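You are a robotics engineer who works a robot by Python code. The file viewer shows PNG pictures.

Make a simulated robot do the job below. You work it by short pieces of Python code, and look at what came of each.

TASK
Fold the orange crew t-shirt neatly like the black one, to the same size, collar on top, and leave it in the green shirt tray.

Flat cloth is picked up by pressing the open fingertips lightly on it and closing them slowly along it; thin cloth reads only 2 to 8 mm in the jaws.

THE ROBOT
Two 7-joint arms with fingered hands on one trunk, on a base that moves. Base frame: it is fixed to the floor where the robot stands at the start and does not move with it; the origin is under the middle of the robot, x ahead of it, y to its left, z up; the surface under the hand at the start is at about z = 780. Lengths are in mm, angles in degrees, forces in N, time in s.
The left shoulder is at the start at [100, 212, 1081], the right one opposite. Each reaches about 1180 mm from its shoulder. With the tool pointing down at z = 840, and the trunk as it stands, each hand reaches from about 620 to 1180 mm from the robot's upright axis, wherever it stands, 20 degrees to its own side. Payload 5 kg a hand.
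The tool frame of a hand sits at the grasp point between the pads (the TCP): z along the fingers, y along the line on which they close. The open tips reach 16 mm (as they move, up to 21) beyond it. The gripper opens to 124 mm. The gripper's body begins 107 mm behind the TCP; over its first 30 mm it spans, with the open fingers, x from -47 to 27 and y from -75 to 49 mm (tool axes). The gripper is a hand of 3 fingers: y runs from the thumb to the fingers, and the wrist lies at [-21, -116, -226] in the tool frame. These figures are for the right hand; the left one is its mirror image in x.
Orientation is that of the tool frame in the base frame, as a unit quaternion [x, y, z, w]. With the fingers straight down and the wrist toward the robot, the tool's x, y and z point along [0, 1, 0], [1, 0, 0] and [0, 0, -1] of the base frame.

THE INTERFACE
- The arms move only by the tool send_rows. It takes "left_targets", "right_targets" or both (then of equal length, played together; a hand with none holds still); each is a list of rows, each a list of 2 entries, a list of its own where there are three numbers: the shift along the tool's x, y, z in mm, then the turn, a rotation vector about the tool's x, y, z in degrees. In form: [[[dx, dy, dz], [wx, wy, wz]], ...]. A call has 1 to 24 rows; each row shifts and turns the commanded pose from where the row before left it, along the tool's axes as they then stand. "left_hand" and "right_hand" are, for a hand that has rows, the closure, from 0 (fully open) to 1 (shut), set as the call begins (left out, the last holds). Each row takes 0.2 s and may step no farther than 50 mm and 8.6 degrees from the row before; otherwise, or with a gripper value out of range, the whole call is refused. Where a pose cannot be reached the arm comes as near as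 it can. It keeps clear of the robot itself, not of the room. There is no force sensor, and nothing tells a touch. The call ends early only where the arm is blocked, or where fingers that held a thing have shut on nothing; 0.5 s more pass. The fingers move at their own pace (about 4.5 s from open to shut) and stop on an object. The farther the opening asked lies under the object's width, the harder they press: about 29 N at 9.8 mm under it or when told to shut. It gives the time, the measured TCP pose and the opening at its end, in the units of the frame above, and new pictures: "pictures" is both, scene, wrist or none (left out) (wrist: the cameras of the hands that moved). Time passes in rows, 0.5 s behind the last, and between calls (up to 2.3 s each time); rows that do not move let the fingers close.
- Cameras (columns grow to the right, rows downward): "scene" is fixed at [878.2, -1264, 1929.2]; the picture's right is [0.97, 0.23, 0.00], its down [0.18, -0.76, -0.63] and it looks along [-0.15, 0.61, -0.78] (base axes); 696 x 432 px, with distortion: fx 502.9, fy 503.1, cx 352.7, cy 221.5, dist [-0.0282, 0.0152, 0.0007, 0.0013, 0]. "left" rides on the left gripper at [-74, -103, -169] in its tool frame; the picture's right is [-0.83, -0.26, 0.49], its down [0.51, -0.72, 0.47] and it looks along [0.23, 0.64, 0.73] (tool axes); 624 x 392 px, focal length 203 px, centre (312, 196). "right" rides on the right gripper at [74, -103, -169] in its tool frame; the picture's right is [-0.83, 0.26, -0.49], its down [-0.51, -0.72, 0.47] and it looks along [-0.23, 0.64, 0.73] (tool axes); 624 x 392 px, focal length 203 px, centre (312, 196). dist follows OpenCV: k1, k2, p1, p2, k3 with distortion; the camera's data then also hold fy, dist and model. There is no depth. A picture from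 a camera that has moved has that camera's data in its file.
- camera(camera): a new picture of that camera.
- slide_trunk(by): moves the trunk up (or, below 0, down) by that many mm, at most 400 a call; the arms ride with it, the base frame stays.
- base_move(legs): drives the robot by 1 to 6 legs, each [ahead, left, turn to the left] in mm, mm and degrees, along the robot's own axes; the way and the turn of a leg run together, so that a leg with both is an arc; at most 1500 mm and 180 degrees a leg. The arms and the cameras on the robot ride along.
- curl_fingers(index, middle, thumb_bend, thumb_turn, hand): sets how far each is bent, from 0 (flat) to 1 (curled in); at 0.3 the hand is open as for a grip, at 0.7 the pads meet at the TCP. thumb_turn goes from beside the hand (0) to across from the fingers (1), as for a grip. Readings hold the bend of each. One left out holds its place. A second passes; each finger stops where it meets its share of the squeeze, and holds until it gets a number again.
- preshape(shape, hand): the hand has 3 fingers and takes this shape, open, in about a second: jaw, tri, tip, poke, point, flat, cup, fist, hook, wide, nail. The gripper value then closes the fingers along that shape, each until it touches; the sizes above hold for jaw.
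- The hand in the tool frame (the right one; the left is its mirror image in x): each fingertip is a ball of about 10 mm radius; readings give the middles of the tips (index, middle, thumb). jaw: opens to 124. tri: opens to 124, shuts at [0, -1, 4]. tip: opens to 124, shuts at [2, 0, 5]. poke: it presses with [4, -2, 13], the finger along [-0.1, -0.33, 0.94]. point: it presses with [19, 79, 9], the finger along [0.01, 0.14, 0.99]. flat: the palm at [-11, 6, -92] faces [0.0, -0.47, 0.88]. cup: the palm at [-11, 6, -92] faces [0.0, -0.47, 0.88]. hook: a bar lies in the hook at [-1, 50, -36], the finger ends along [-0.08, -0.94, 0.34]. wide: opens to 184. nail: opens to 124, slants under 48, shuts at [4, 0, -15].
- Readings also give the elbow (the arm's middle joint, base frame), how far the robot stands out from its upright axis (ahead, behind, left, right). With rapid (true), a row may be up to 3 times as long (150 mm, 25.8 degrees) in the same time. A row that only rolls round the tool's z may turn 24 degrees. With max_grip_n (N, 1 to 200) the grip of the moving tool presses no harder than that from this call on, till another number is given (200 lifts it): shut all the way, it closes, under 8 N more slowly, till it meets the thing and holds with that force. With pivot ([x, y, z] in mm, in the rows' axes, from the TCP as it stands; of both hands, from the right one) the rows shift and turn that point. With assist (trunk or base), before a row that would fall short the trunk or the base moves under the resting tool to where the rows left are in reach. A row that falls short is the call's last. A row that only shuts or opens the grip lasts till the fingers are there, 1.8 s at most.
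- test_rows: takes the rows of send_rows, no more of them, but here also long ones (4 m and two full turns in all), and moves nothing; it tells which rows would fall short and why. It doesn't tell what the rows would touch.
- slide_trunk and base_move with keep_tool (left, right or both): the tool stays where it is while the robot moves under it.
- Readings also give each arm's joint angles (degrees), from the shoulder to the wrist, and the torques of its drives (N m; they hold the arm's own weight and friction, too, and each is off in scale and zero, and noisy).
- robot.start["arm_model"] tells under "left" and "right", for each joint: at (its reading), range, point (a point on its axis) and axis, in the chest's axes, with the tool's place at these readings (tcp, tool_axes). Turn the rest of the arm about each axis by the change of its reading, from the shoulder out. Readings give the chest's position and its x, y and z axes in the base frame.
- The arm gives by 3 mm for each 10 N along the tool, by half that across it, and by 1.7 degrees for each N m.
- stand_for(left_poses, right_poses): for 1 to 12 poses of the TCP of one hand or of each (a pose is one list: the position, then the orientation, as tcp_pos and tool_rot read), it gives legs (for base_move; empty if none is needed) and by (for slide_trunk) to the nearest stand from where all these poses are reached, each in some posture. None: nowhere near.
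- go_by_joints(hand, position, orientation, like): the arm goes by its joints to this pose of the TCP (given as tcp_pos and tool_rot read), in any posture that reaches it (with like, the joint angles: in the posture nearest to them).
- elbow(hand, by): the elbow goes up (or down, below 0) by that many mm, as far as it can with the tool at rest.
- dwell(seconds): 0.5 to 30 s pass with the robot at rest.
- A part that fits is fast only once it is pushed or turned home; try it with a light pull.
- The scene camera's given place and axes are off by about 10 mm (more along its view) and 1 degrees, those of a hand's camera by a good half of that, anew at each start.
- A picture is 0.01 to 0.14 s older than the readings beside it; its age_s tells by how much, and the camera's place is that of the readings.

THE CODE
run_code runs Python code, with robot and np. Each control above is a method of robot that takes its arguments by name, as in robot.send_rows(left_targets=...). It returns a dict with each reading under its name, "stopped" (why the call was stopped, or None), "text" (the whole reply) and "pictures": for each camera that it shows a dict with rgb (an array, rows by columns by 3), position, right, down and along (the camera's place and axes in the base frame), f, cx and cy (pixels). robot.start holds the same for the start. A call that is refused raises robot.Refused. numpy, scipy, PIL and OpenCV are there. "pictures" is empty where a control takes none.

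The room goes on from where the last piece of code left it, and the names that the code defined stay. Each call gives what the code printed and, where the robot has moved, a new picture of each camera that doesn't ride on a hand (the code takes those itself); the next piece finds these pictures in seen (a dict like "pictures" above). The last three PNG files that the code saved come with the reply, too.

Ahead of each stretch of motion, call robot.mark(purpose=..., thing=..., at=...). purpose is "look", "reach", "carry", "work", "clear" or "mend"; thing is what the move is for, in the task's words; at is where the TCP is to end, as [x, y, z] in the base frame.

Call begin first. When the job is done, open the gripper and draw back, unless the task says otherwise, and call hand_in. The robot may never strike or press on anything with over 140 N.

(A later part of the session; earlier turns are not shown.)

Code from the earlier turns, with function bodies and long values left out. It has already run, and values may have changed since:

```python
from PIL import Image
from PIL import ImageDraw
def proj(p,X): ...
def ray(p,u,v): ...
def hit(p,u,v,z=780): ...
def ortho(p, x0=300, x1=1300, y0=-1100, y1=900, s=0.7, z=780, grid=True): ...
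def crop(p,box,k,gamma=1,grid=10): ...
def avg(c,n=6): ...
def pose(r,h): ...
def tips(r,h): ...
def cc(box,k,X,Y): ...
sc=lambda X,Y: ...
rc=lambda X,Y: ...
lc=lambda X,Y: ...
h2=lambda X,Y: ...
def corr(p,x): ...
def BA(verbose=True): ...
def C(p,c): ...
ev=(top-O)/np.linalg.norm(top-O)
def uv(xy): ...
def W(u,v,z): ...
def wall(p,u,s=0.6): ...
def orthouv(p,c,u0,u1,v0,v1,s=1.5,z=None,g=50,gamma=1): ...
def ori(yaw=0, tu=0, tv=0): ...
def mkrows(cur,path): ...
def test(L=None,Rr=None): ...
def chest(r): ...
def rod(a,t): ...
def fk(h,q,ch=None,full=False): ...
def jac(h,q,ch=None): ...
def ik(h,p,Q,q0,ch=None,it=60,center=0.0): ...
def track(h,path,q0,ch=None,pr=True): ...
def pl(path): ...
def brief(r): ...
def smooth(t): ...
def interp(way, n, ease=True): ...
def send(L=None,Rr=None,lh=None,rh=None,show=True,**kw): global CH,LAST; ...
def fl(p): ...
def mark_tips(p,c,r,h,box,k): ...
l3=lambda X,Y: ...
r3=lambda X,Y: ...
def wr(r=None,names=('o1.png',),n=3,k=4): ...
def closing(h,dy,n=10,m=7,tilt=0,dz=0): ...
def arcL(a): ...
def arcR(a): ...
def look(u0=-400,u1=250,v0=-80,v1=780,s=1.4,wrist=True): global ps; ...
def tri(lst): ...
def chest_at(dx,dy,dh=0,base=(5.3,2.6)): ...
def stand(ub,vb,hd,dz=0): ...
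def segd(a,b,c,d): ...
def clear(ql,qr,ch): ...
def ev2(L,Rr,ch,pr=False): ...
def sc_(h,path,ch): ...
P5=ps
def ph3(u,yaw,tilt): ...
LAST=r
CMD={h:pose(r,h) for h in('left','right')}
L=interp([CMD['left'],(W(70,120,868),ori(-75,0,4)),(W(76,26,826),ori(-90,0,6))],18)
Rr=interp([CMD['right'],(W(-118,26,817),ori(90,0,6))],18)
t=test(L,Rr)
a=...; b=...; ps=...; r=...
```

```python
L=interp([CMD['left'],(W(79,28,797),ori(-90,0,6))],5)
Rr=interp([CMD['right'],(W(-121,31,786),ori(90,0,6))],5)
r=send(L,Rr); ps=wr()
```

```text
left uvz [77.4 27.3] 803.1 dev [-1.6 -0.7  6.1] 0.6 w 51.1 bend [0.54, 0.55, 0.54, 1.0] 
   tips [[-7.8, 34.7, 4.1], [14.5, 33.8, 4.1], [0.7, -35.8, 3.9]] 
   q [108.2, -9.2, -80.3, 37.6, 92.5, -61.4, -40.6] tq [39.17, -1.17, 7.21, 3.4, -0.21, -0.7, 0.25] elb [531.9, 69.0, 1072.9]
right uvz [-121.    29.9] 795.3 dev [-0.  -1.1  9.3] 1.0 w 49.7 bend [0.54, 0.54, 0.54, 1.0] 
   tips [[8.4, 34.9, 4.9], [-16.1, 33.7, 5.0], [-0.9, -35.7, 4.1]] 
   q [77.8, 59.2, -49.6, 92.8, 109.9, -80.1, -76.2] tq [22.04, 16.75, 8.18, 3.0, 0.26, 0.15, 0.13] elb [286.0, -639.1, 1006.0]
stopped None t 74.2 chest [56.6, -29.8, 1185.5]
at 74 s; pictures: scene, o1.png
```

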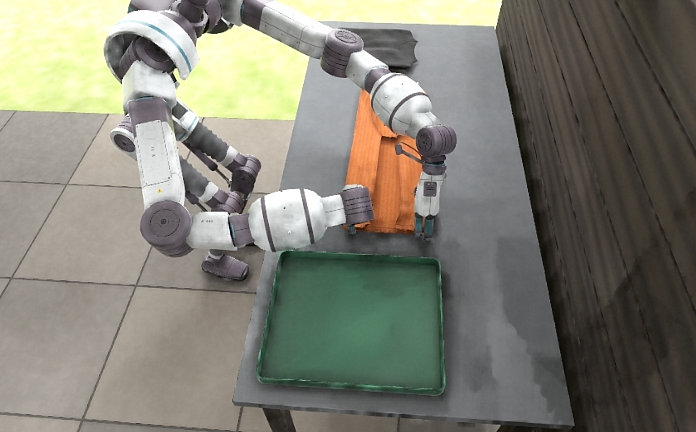

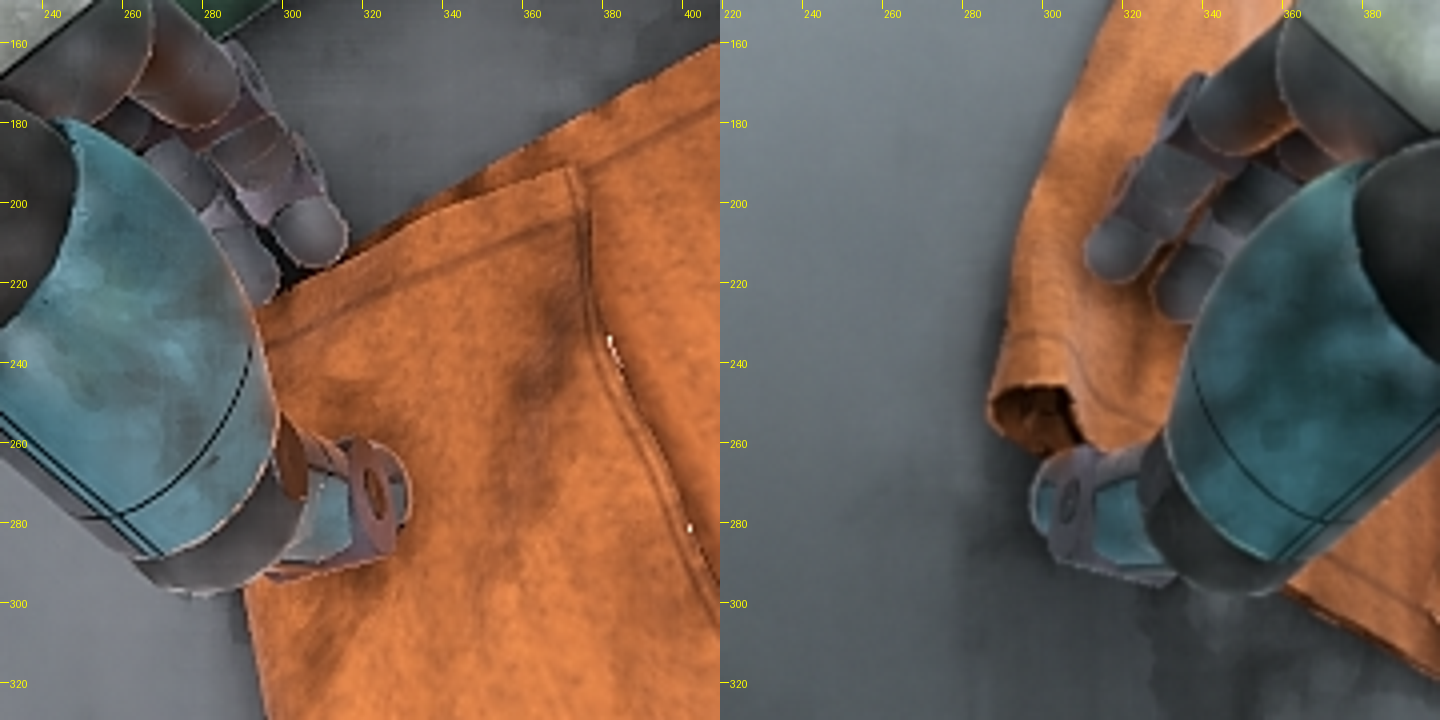

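```python
robot.mark(purpose='work',thing='orange t-shirt: pinch the hem corners and fold the hem up to the collar',at=fl(W(80,645,820)))
tl_=[3,3,3,3.5,4,5,6,7,8,8,8,8]; sh=[0,1.5,4,6.5,9,11.5,14,16.5,19,20,20,20]
L=[(W(79,28+s,797),ori(-90,0,t)) for s,t in zip(sh,tl_)]
Rr=[(W(-121,31+s,788),ori(90,0,t)) for s,t in zip(sh,tl_)]
r=send(L,Rr,1,1); p1=wr()
pp=[(49,5,8),(53,16,6),(63,31,4),(78,48,2),(92,62,0)]
L=[(W(79,v,801+h),ori(-90,0,t)) for v,h,t in pp]; Rr=[(W(-121,v+2,792+h),ori(90,0,t)) for v,h,t in pp]
r=send(L,Rr); ps={c:avg(c,3) for c in('scene','left','right')}
crop(ps['left'],(0,0,624,392),2,grid=50).save('o2.png');crop(ps['right'],(0,0,624,392),2,grid=50).save('o3.png')
```

```text
left uvz [78.5 48.9] 801.2 dev [-0.5  0.9  4.2] 0.3 w 0.0 bend [0.7, 0.71, 0.69, 1.0] 
   tips [[-10.9, 5.5, 5.7], [15.5, 5.9, 4.3], [0.1, -17.7, 4.8]] 
   q [110.0, -6.9, -85.2, 40.6, 95.6, -61.5, -38.9] tq [42.87, -2.06, 9.43, 2.72, 0.21, 0.37, 0.17] elb [538.0, 88.0, 1083.0]
right uvz [-121.4   51.1] 794.3 dev [-0.4  0.1  6.3] 0.4 w 2.7 bend [0.7, 0.71, 0.69, 1.0] 
   tips [[6.1, 11.7, 3.7], [-16.5, 6.3, 5.0], [-0.8, -12.8, 3.2]] 
   q [76.7, 58.3, -48.9, 93.5, 111.4, -79.0, -75.6] tq [25.56, 17.48, 11.92, 3.36, 0.63, 0.25, 0.19] elb [287.1, -635.1, 998.1]
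stopped None t 77.2 chest [57.0, -30.1, 1185.3]
left uvz [78.6 91.6] 862.7 dev [-0.4 -0.4 -0.3] 0.2 w 0.0 bend [0.69, 0.71, 0.69, 1.0] 
   tips [[-9.1, 6.2, 6.6], [14.0, 6.1, 5.0], [0.1, -17.7, 4.8]] 
   q [111.0, 5.2, -82.0, 58.0, 97.4, -58.6, -34.8] tq [48.88, 0.22, 15.94, 3.96, 0.61, 0.81, 0.35] elb [549.3, 189.0, 1094.1]
right uvz [-121.1   94.4] 854.2 dev [-0.1  0.4  0.2] 0.3 w 1.3 bend [0.7, 0.7, 0.69, 1.0] 
   tips [[9.0, 11.3, 4.4], [-14.7, 5.8, 6.2], [0.8, -12.3, 2.9]] 
   q [83.7, 57.1, -51.3, 102.0, 104.5, -81.3, -62.3] tq [33.05, 15.93, 16.4, 3.54, 1.46, 0.47, 0.24] elb [313.1, -629.1, 1020.0]
stopped None t 78.8 chest [58.6, -30.7, 1186.3]
at 79 s; pictures: scene, o1.png, o2.png, o3.png
```

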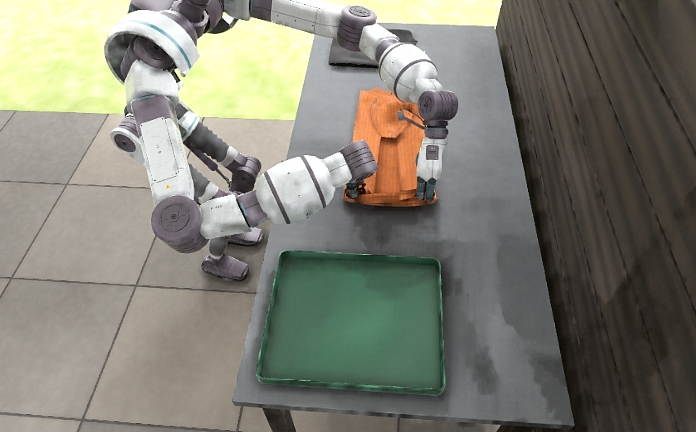

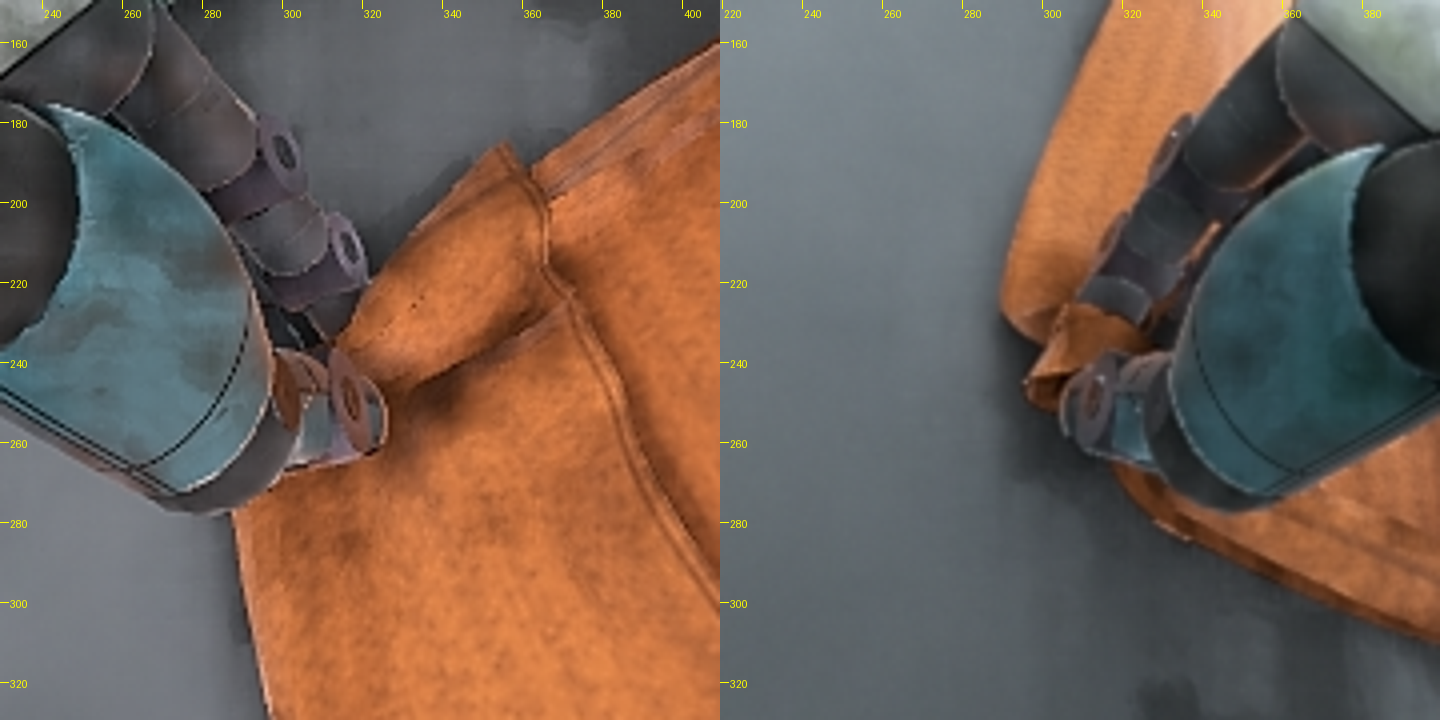

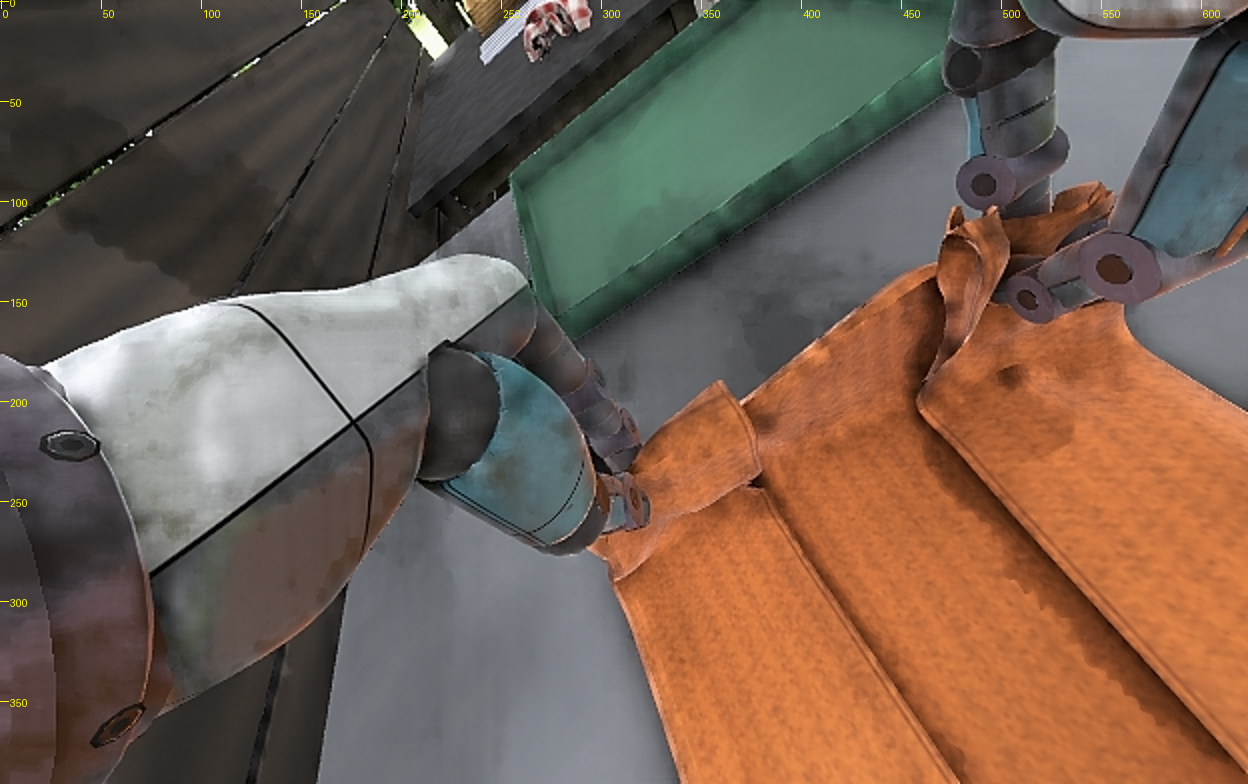

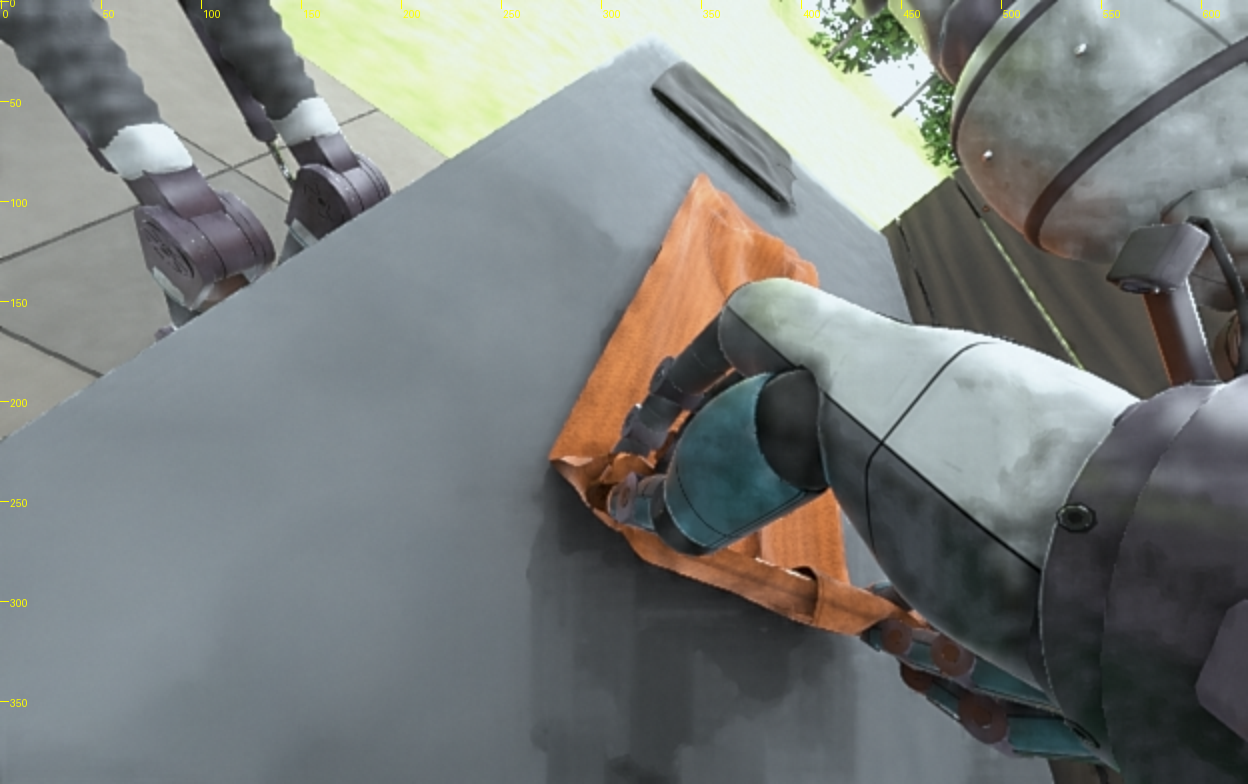

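```python
def f3(v):
    a=v-30; b=650-v; k=18
    h=-k*np.log(np.exp(-a/k)+np.exp(-b/k)); 
    return h
vs=[100,116,138,164,192,220,248,276,304,332,360,388,416,444,470,494,514,528,535]
def p3(v,h=None,dl=0):
    h=f3(v) if h is None else h; s=(v-92)/(640-92)
    return (W(79+4*s,v,801+h),ori(-90,0,-30*s)),(W(-121+4*s,v+2,792+h),ori(90,0,-30*s))
PP=[p3(v) for v in vs]; L=[p[0] for p in PP]; Rr=[p[1] for p in PP]
t=test(L+[p3(640,20)[0]],Rr+[p3(640,20)[1]])
if 'short' not in t['text']:
    r=send(L,Rr); look(-300,250,200,900,s=1.6)
    for h in('left','right'): print(h,'elbow',uv(np.array(r[h+'_elbow'])).round(),r[h+'_elbow'][2])
```

```text
every row is in reach
left fingertips at the last pose, as now bent (base frame): [[758.0, 277.0, 819.0], [779.0, 281.0, 820.0], [763.0, 298.0, 808.0]]
right fingertips at the last pose, as now bent (base frame): [[556.0, 264.0, 803.0], [581.0, 262.0, 804.0], [567.0, 246.0, 815.0]]
left uvz [ 82.2 534.7] 915.6 dev [-0.  -0.3 -0.4] 0.4 w 0.0 bend [0.69, 0.7, 0.69, 1.0] 
   tips [[-8.1, 7.7, 5.8], [14.1, 6.8, 4.5], [1.1, -16.0, 4.1]] 
   q [92.9, 53.1, -58.9, 84.8, 125.8, -62.9, -66.0] tq [37.04, 11.45, 17.89, 5.39, 1.39, 0.48, 0.36] elb [358.9, 544.9, 1042.0]
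right uvz [-117.9  536.6] 906.5 dev [-0.1 -0.4 -0.5] 0.3 w 1.2 bend [0.7, 0.7, 0.69, 1.0] 
   tips [[9.1, 10.4, 3.4], [-14.7, 5.8, 6.2], [0.8, -12.3, 2.9]] 
   q [106.7, 9.1, -75.4, 98.7, 79.6, -91.2, -12.3] tq [41.76, -0.2, 16.68, 2.61, 0.48, 0.55, 0.24] elb [540.1, -284.0, 1061.9]
stopped None t 83.5 chest [59.0, -30.7, 1185.9]
left elbow [-278.  958.] 1042.0
right elbow [-226.  111.] 1061.9
at 84 s; pictures: scene, o1.png, o2.png, o3.png
```

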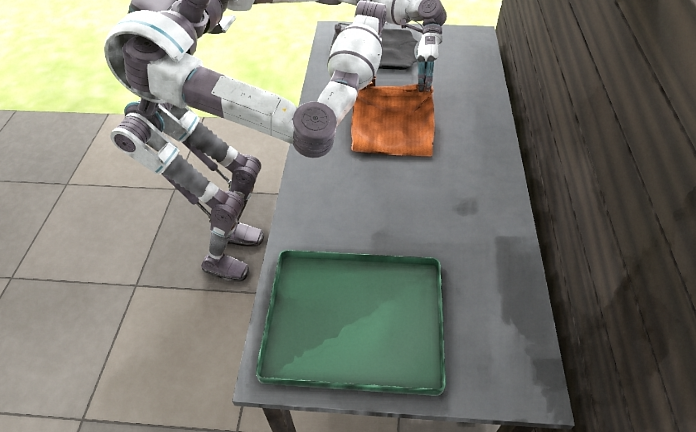

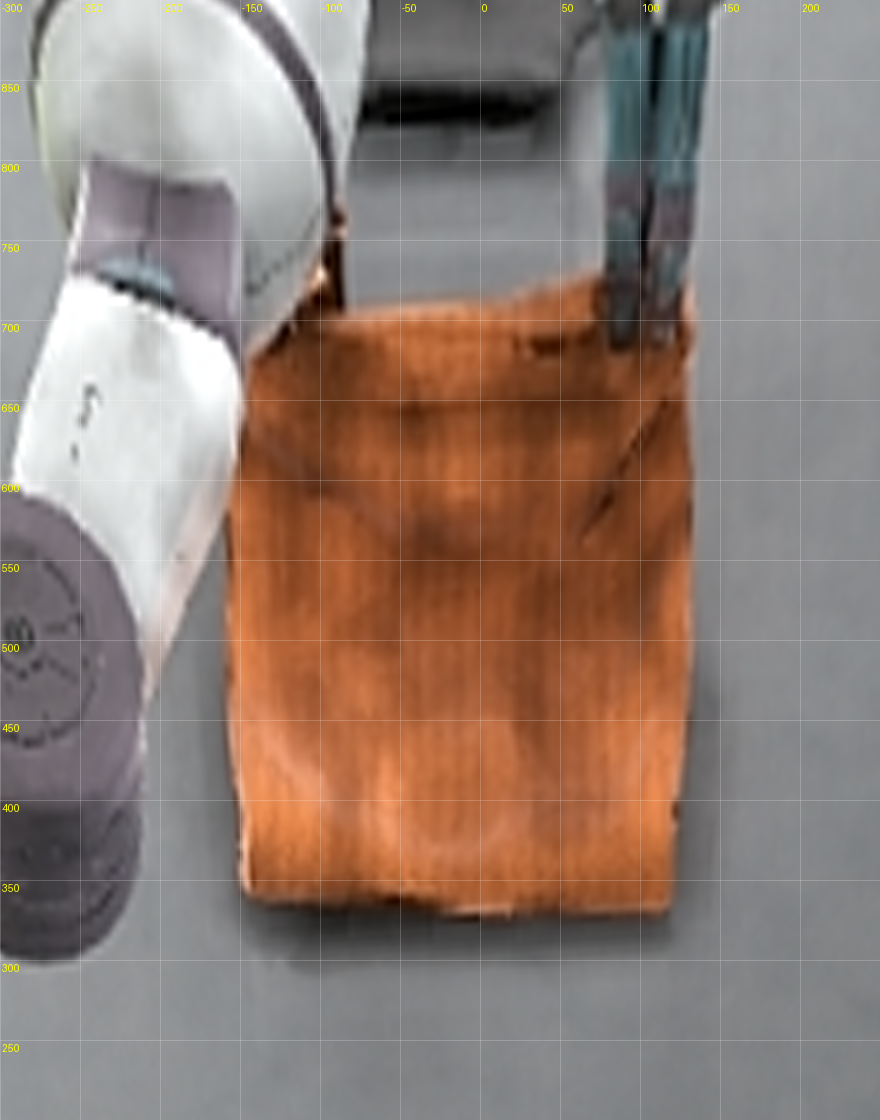

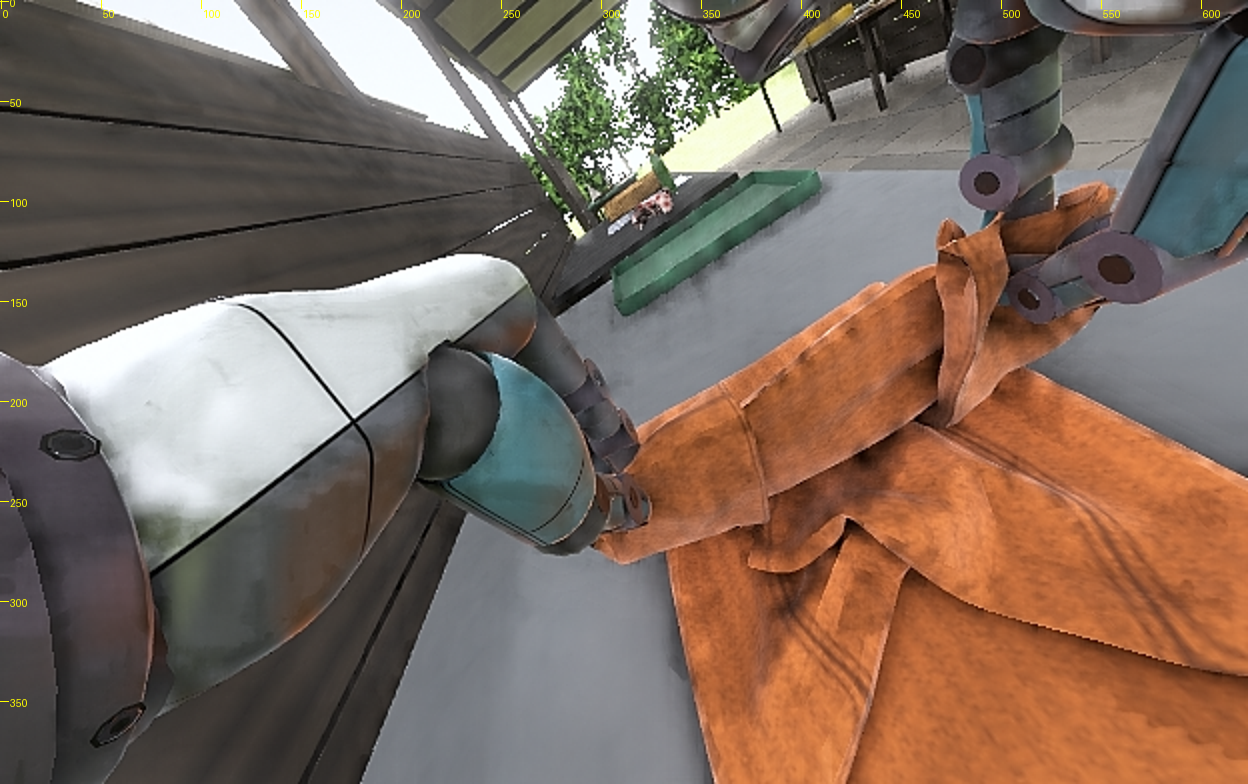

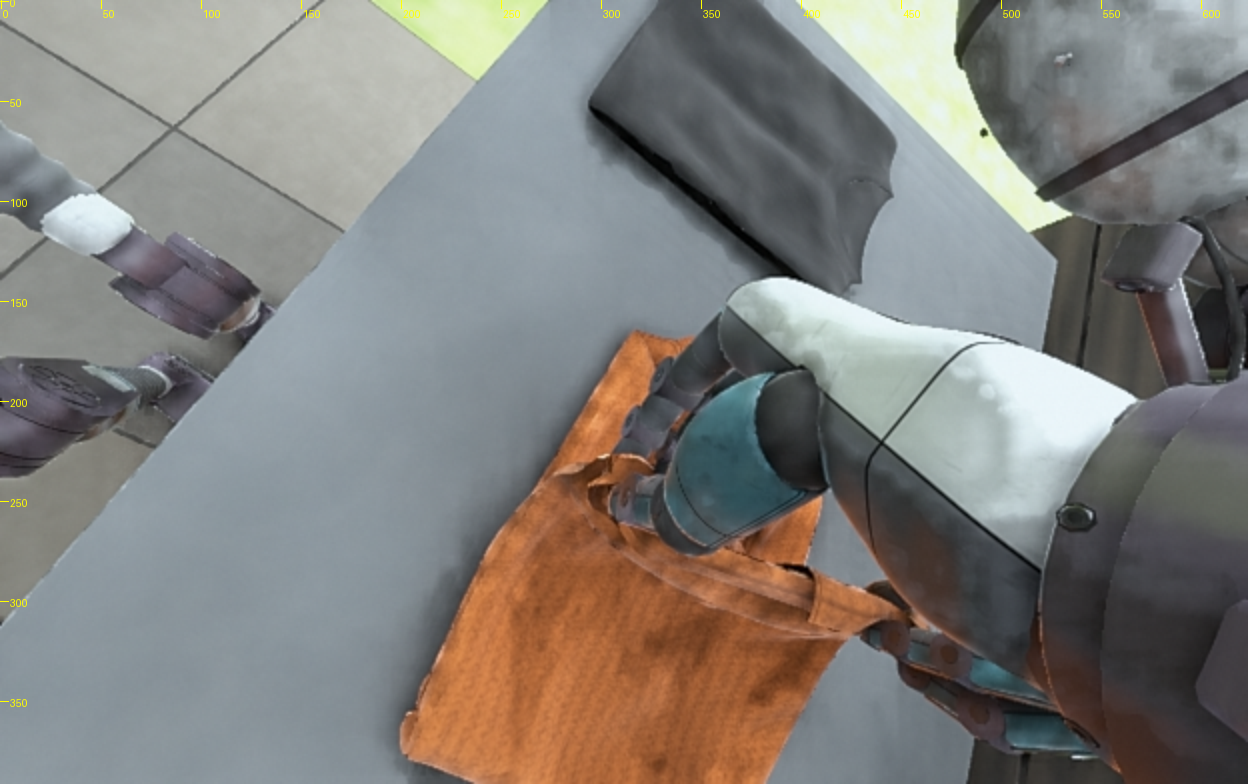

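```python
P6=ps
pp=[(543,109),(560,96),(582,79),(604,61),(624,45),(640,33),(650,26),(654,23)]
PP=[p3(v,h) for v,h in pp]; L=[p[0] for p in PP]; Rr=[(p[1][0]-np.r_[ev*4,0],p[1][1]) for p in PP]
r=send(L,Rr); look(-300,250,200,900,s=1.6)
a=orthouv(P6['right'],'right',-350,150,750,1250,s=1.4,z=773,gamma=.7);b=orthouv(P5['scene'],'scene',-350,150,750,1250,s=1.4,z=780,gamma=.7)
Image.fromarray(np.hstack([a,b])).save('o4.png'); q=C(P6['right'],'right')['position']; print(uv(q),q[2])
```

```text
left uvz [ 82.9 654. ] 824.1 dev [-0.3  0.   0.1] 0.3 w 0.0 bend [0.69, 0.7, 0.69, 1.0] 
   tips [[-8.1, 7.7, 5.8], [14.1, 6.8, 4.5], [1.1, -16.0, 4.1]] 
   q [81.8, 56.4, -53.8, 72.9, 137.4, -70.3, -86.7] tq [33.45, 19.62, 16.47, 5.74, 1.51, -0.01, 0.36] elb [312.1, 563.0, 1007.1]
right uvz [-117.3  652.4] 814.5 dev [-0.4  0.4 -0.5] 0.4 w 1.2 bend [0.7, 0.71, 0.69, 1.0] 
   tips [[9.1, 10.4, 3.4], [-14.7, 5.8, 6.2], [0.8, -12.3, 2.9]] 
   q [106.9, -6.4, -87.1, 82.2, 76.3, -86.1, -10.8] tq [41.62, -2.88, 16.36, 3.41, 0.43, 0.45, 0.27] elb [533.1, -154.0, 1057.9]
stopped None t 85.8 chest [58.7, -30.6, 1186.1]
[-191.20615923  512.03315718] 1112.8563817319512
at 86 s; pictures: scene, o2.png, o3.png, o4.png
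```

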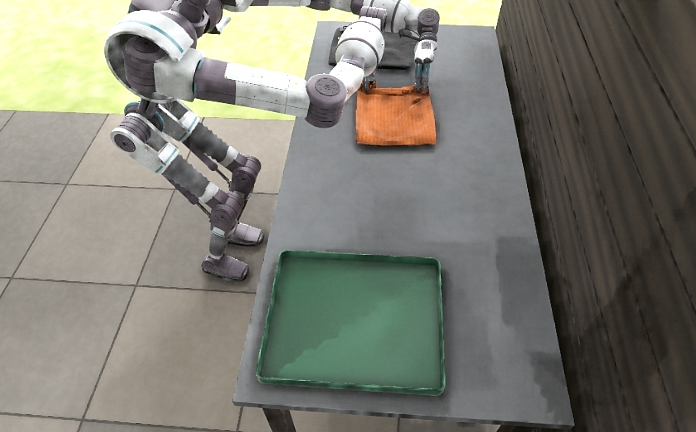

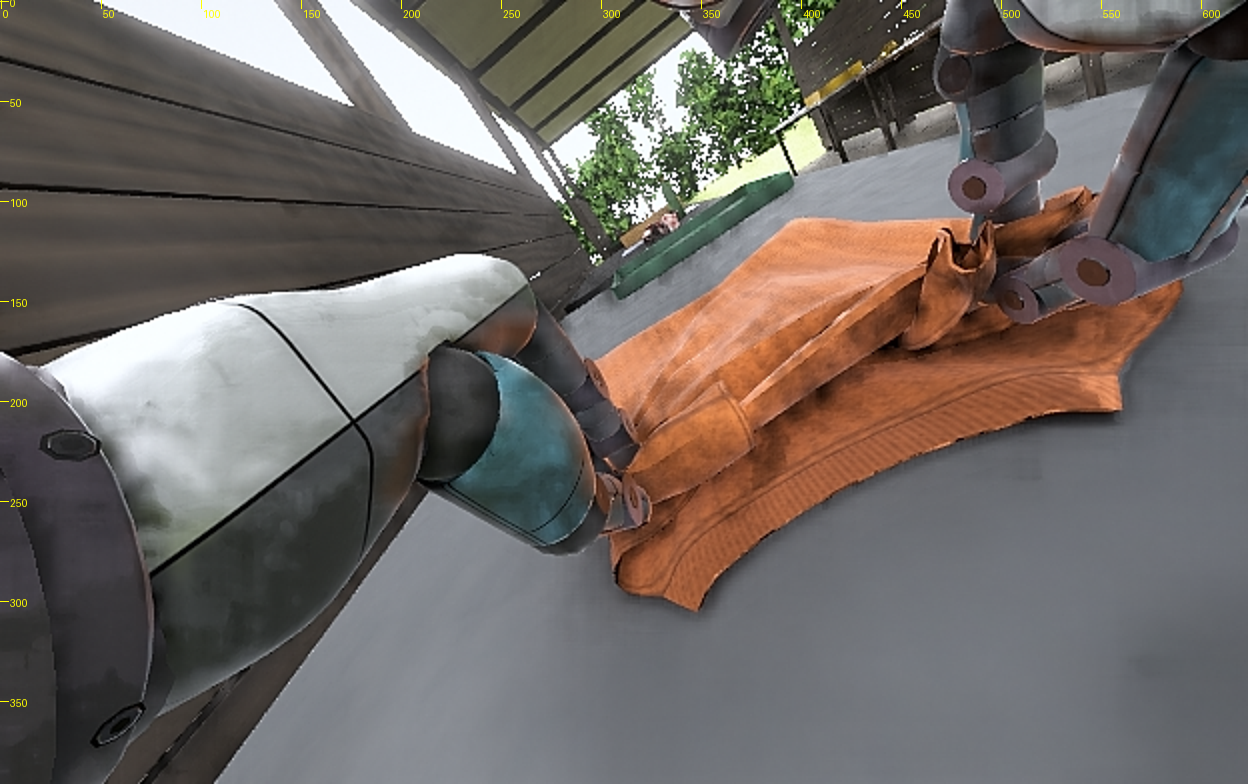

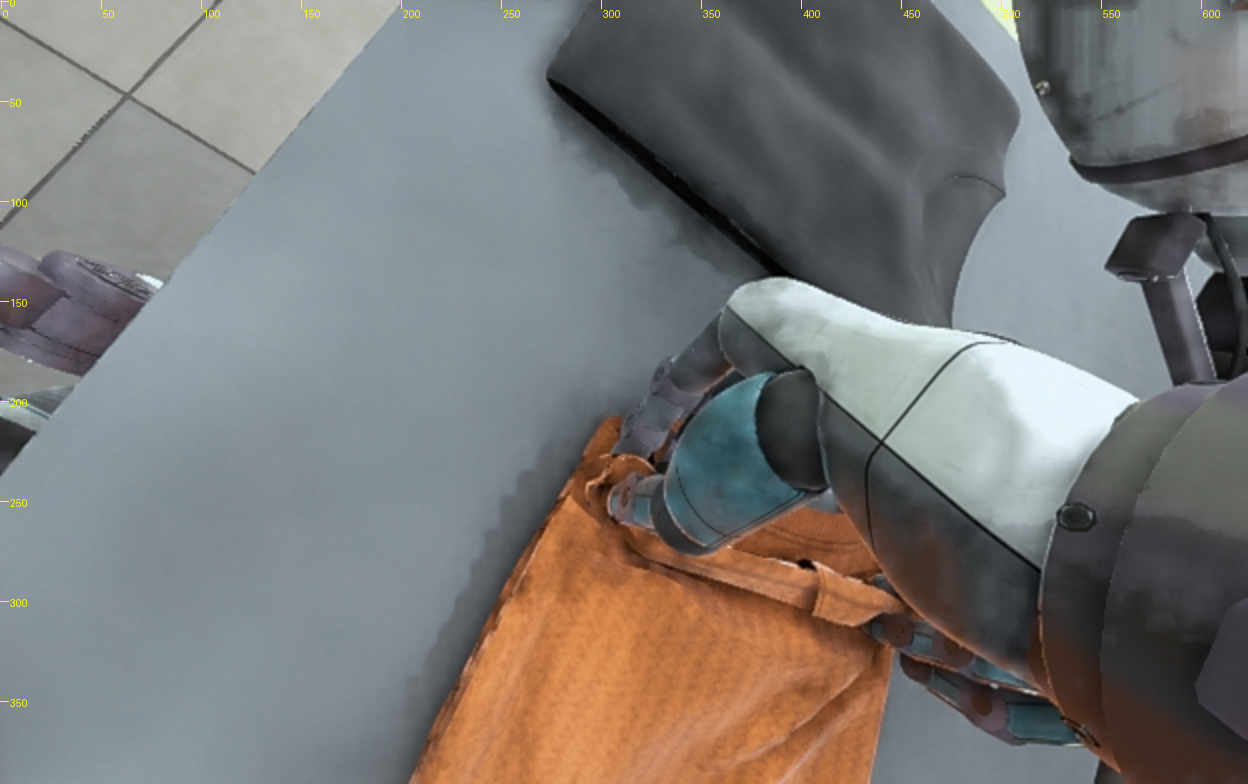

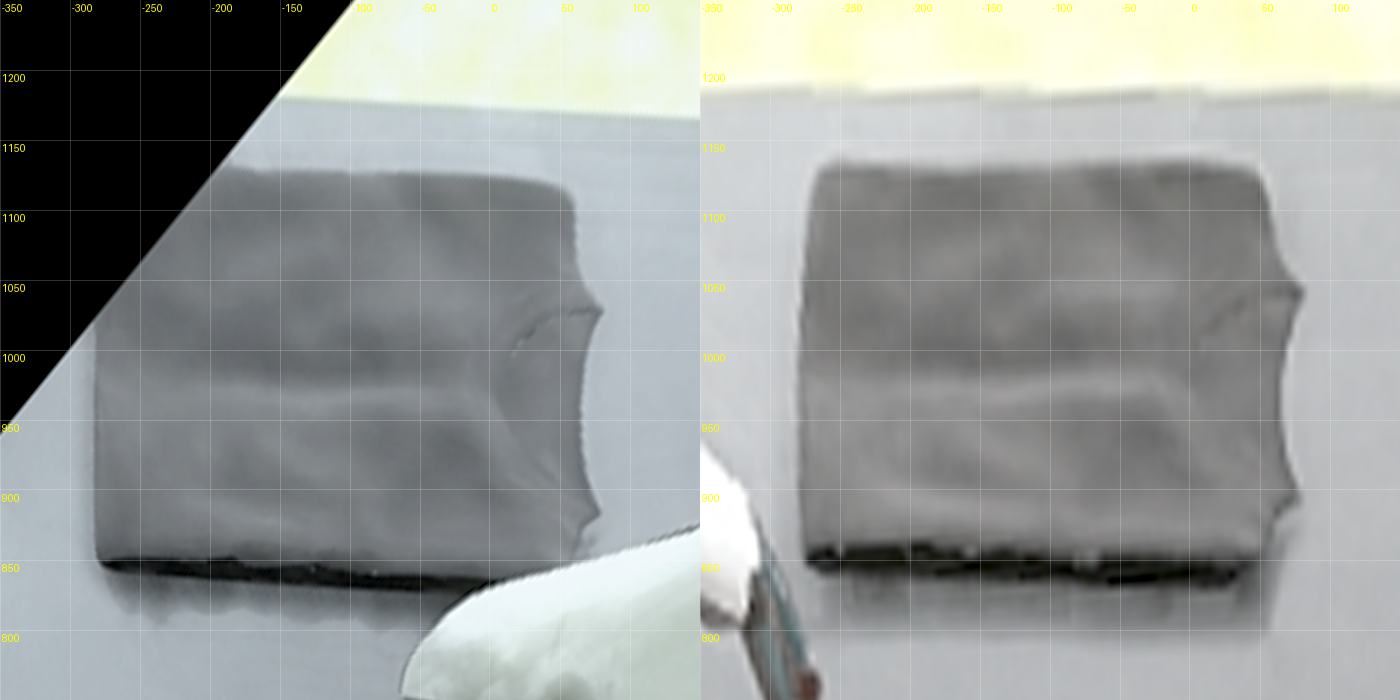

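View /workdir/runs/start0/o1.png

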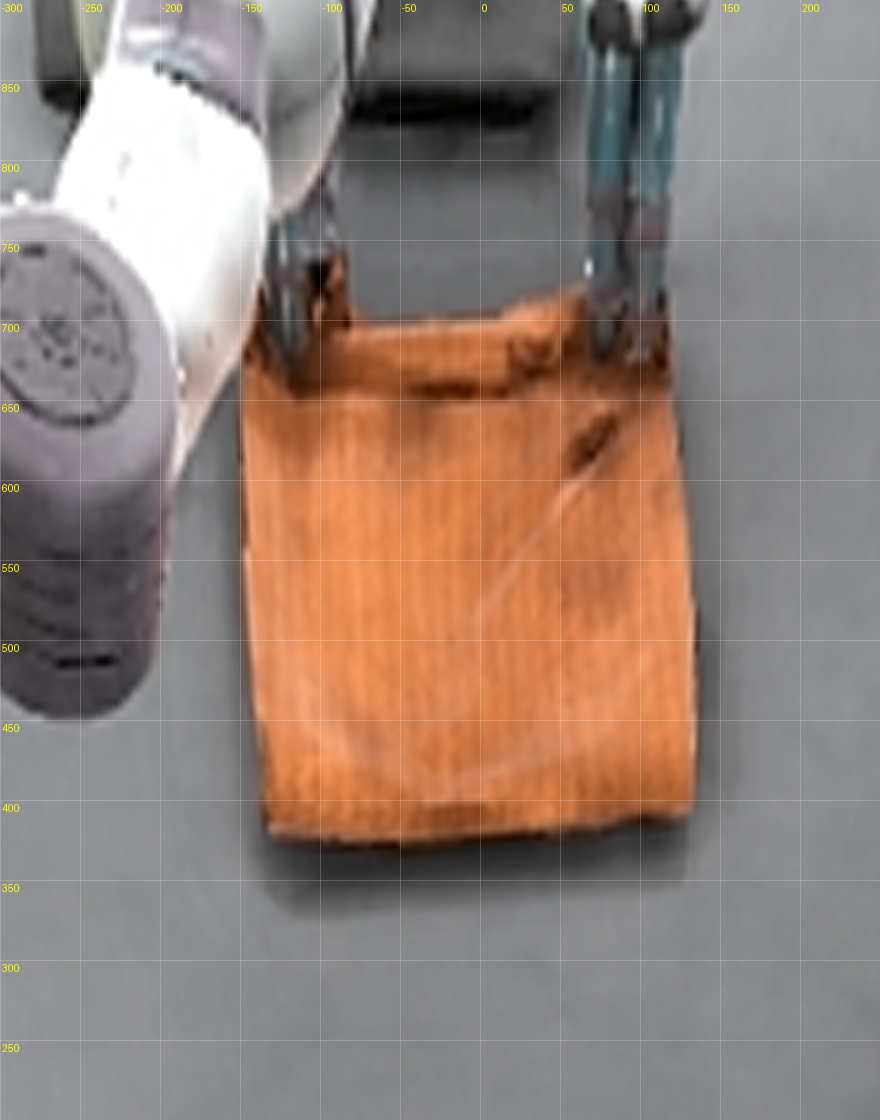

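```python
orthouv(ps['left'],'left',-200,200,560,820,s=2.5,z=788,g=20).save('o1.png')
for px in [(698,610),(1122,410),(620,585),(1182,290)]: print(uv(hit(C(ps['left'],'left'),px[0]/2,px[1]/2,788)).round())
orthouv(ps['right'],'right',-200,200,440,820,s=2.5,z=779,g=20).save('o2.png')
crop(ps['scene'],(340,70,450,160),9).save('o3.png')
```

```text
[ 65. 718.]
[-83. 715.]
[102. 689.]
[-138.  680.]
at 86 s; pictures: o1.png, o2.png, o3.png
```

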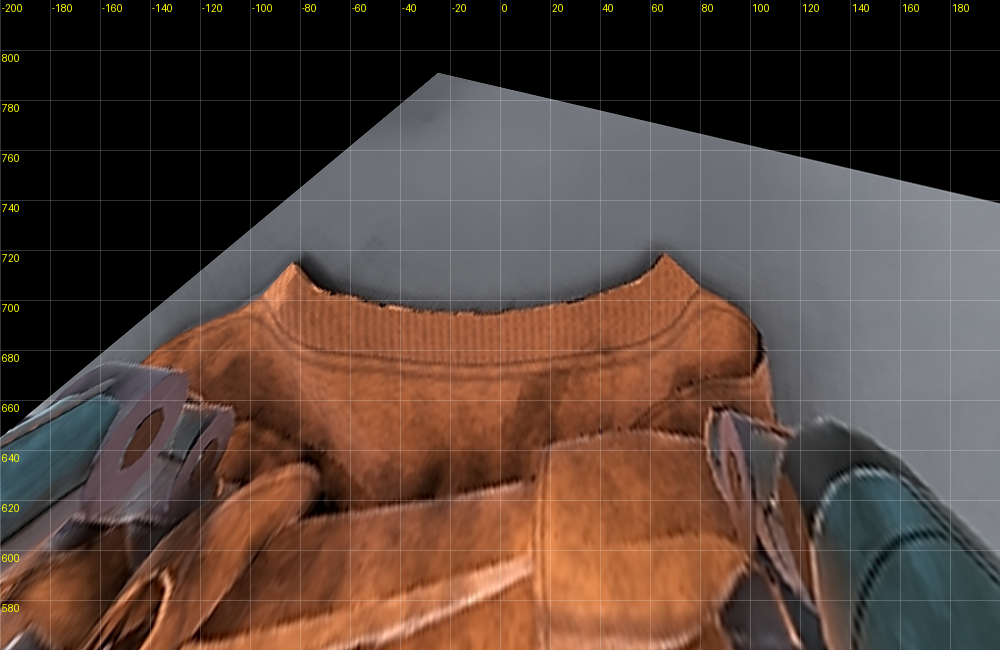

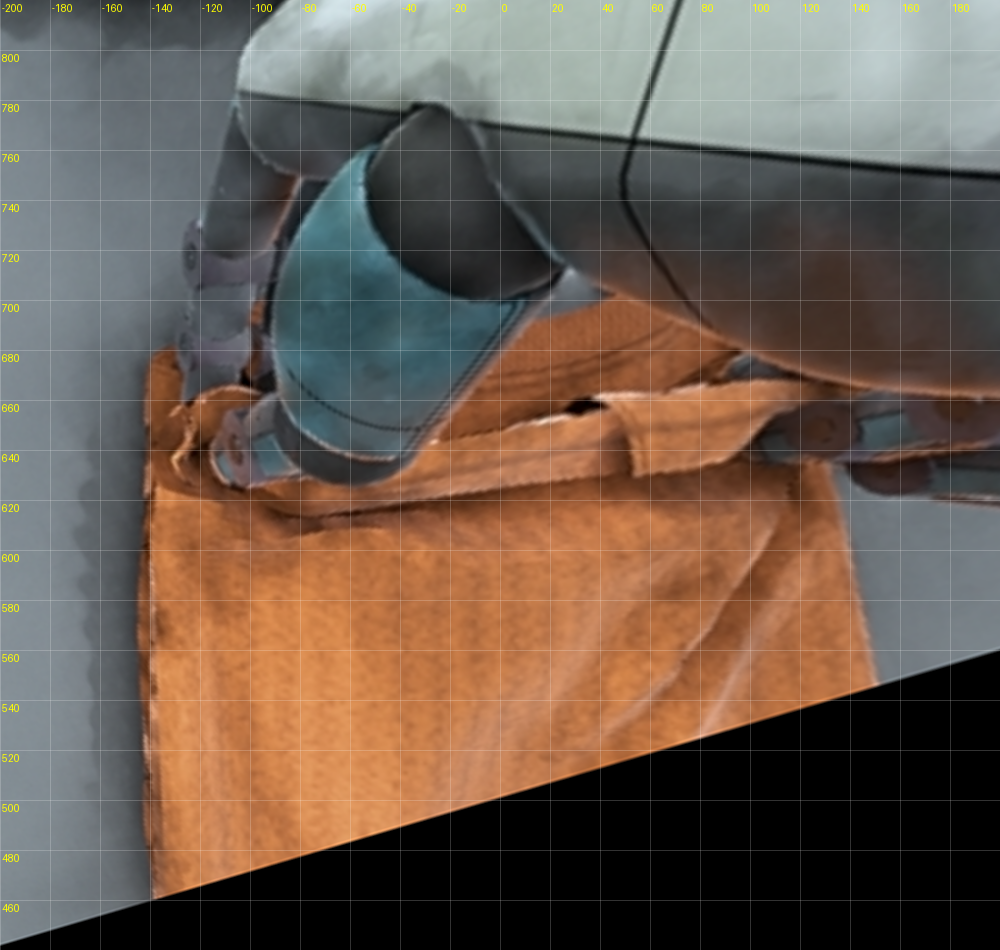

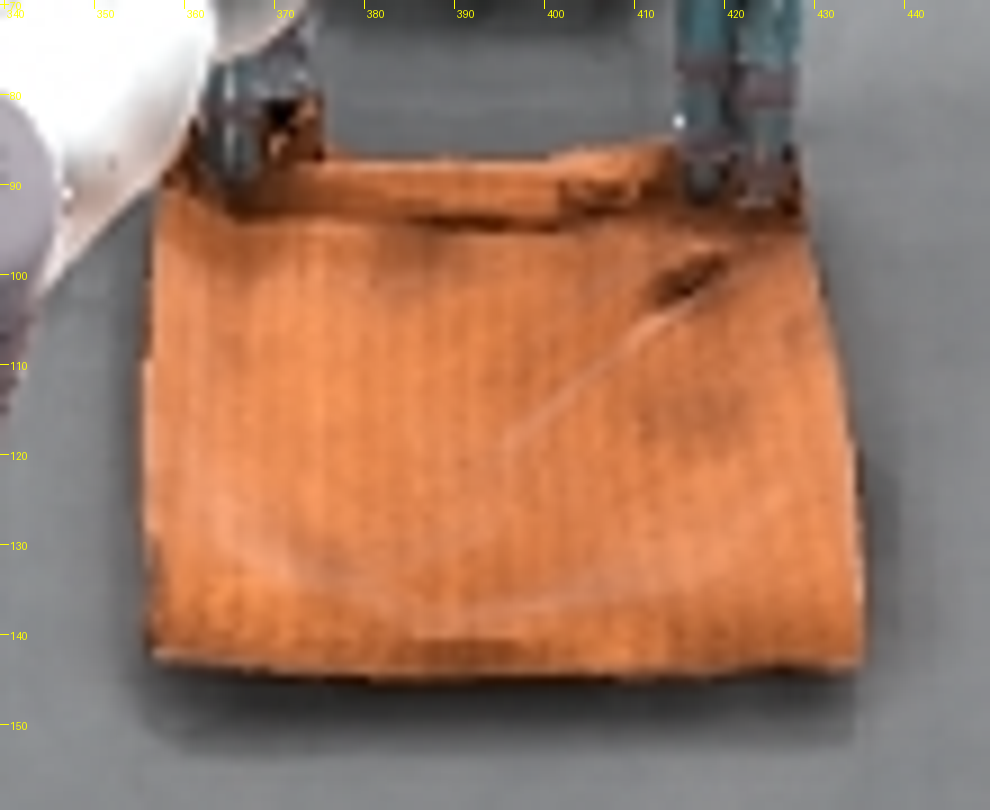

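```python
ps={c:avg(c,8) for c in('scene','left','right')}
crop(ps['left'],(270,80,600,320),4,gamma=.9).save('o1.png')
crop(ps['right'],(190,190,470,392),5,gamma=.9).save('o2.png')
tri([(ps['right'],'right',406,309),(ps['left'],'left',361,191)])
for z in(0,10,20,30,40): print(z,uv(hit(C(ps['left'],'left'),397.5,109,785+z)).round(),uv(hit(C(ps['scene'],'scene'),356,141,780+z)).round())
```

```text
[ 13. 631.] 43 [array([1.6, 1.7]), array([2. , 0.6])]
0 [-199.  159.] [-137.  397.]
10 [-183.  211.] [-136.  385.]
20 [-167.  263.] [-135.  374.]
30 [-150.  315.] [-135.  363.]
40 [-134.  366.] [-134.  351.]
at 86 s; pictures: o1.png, o2.png
```

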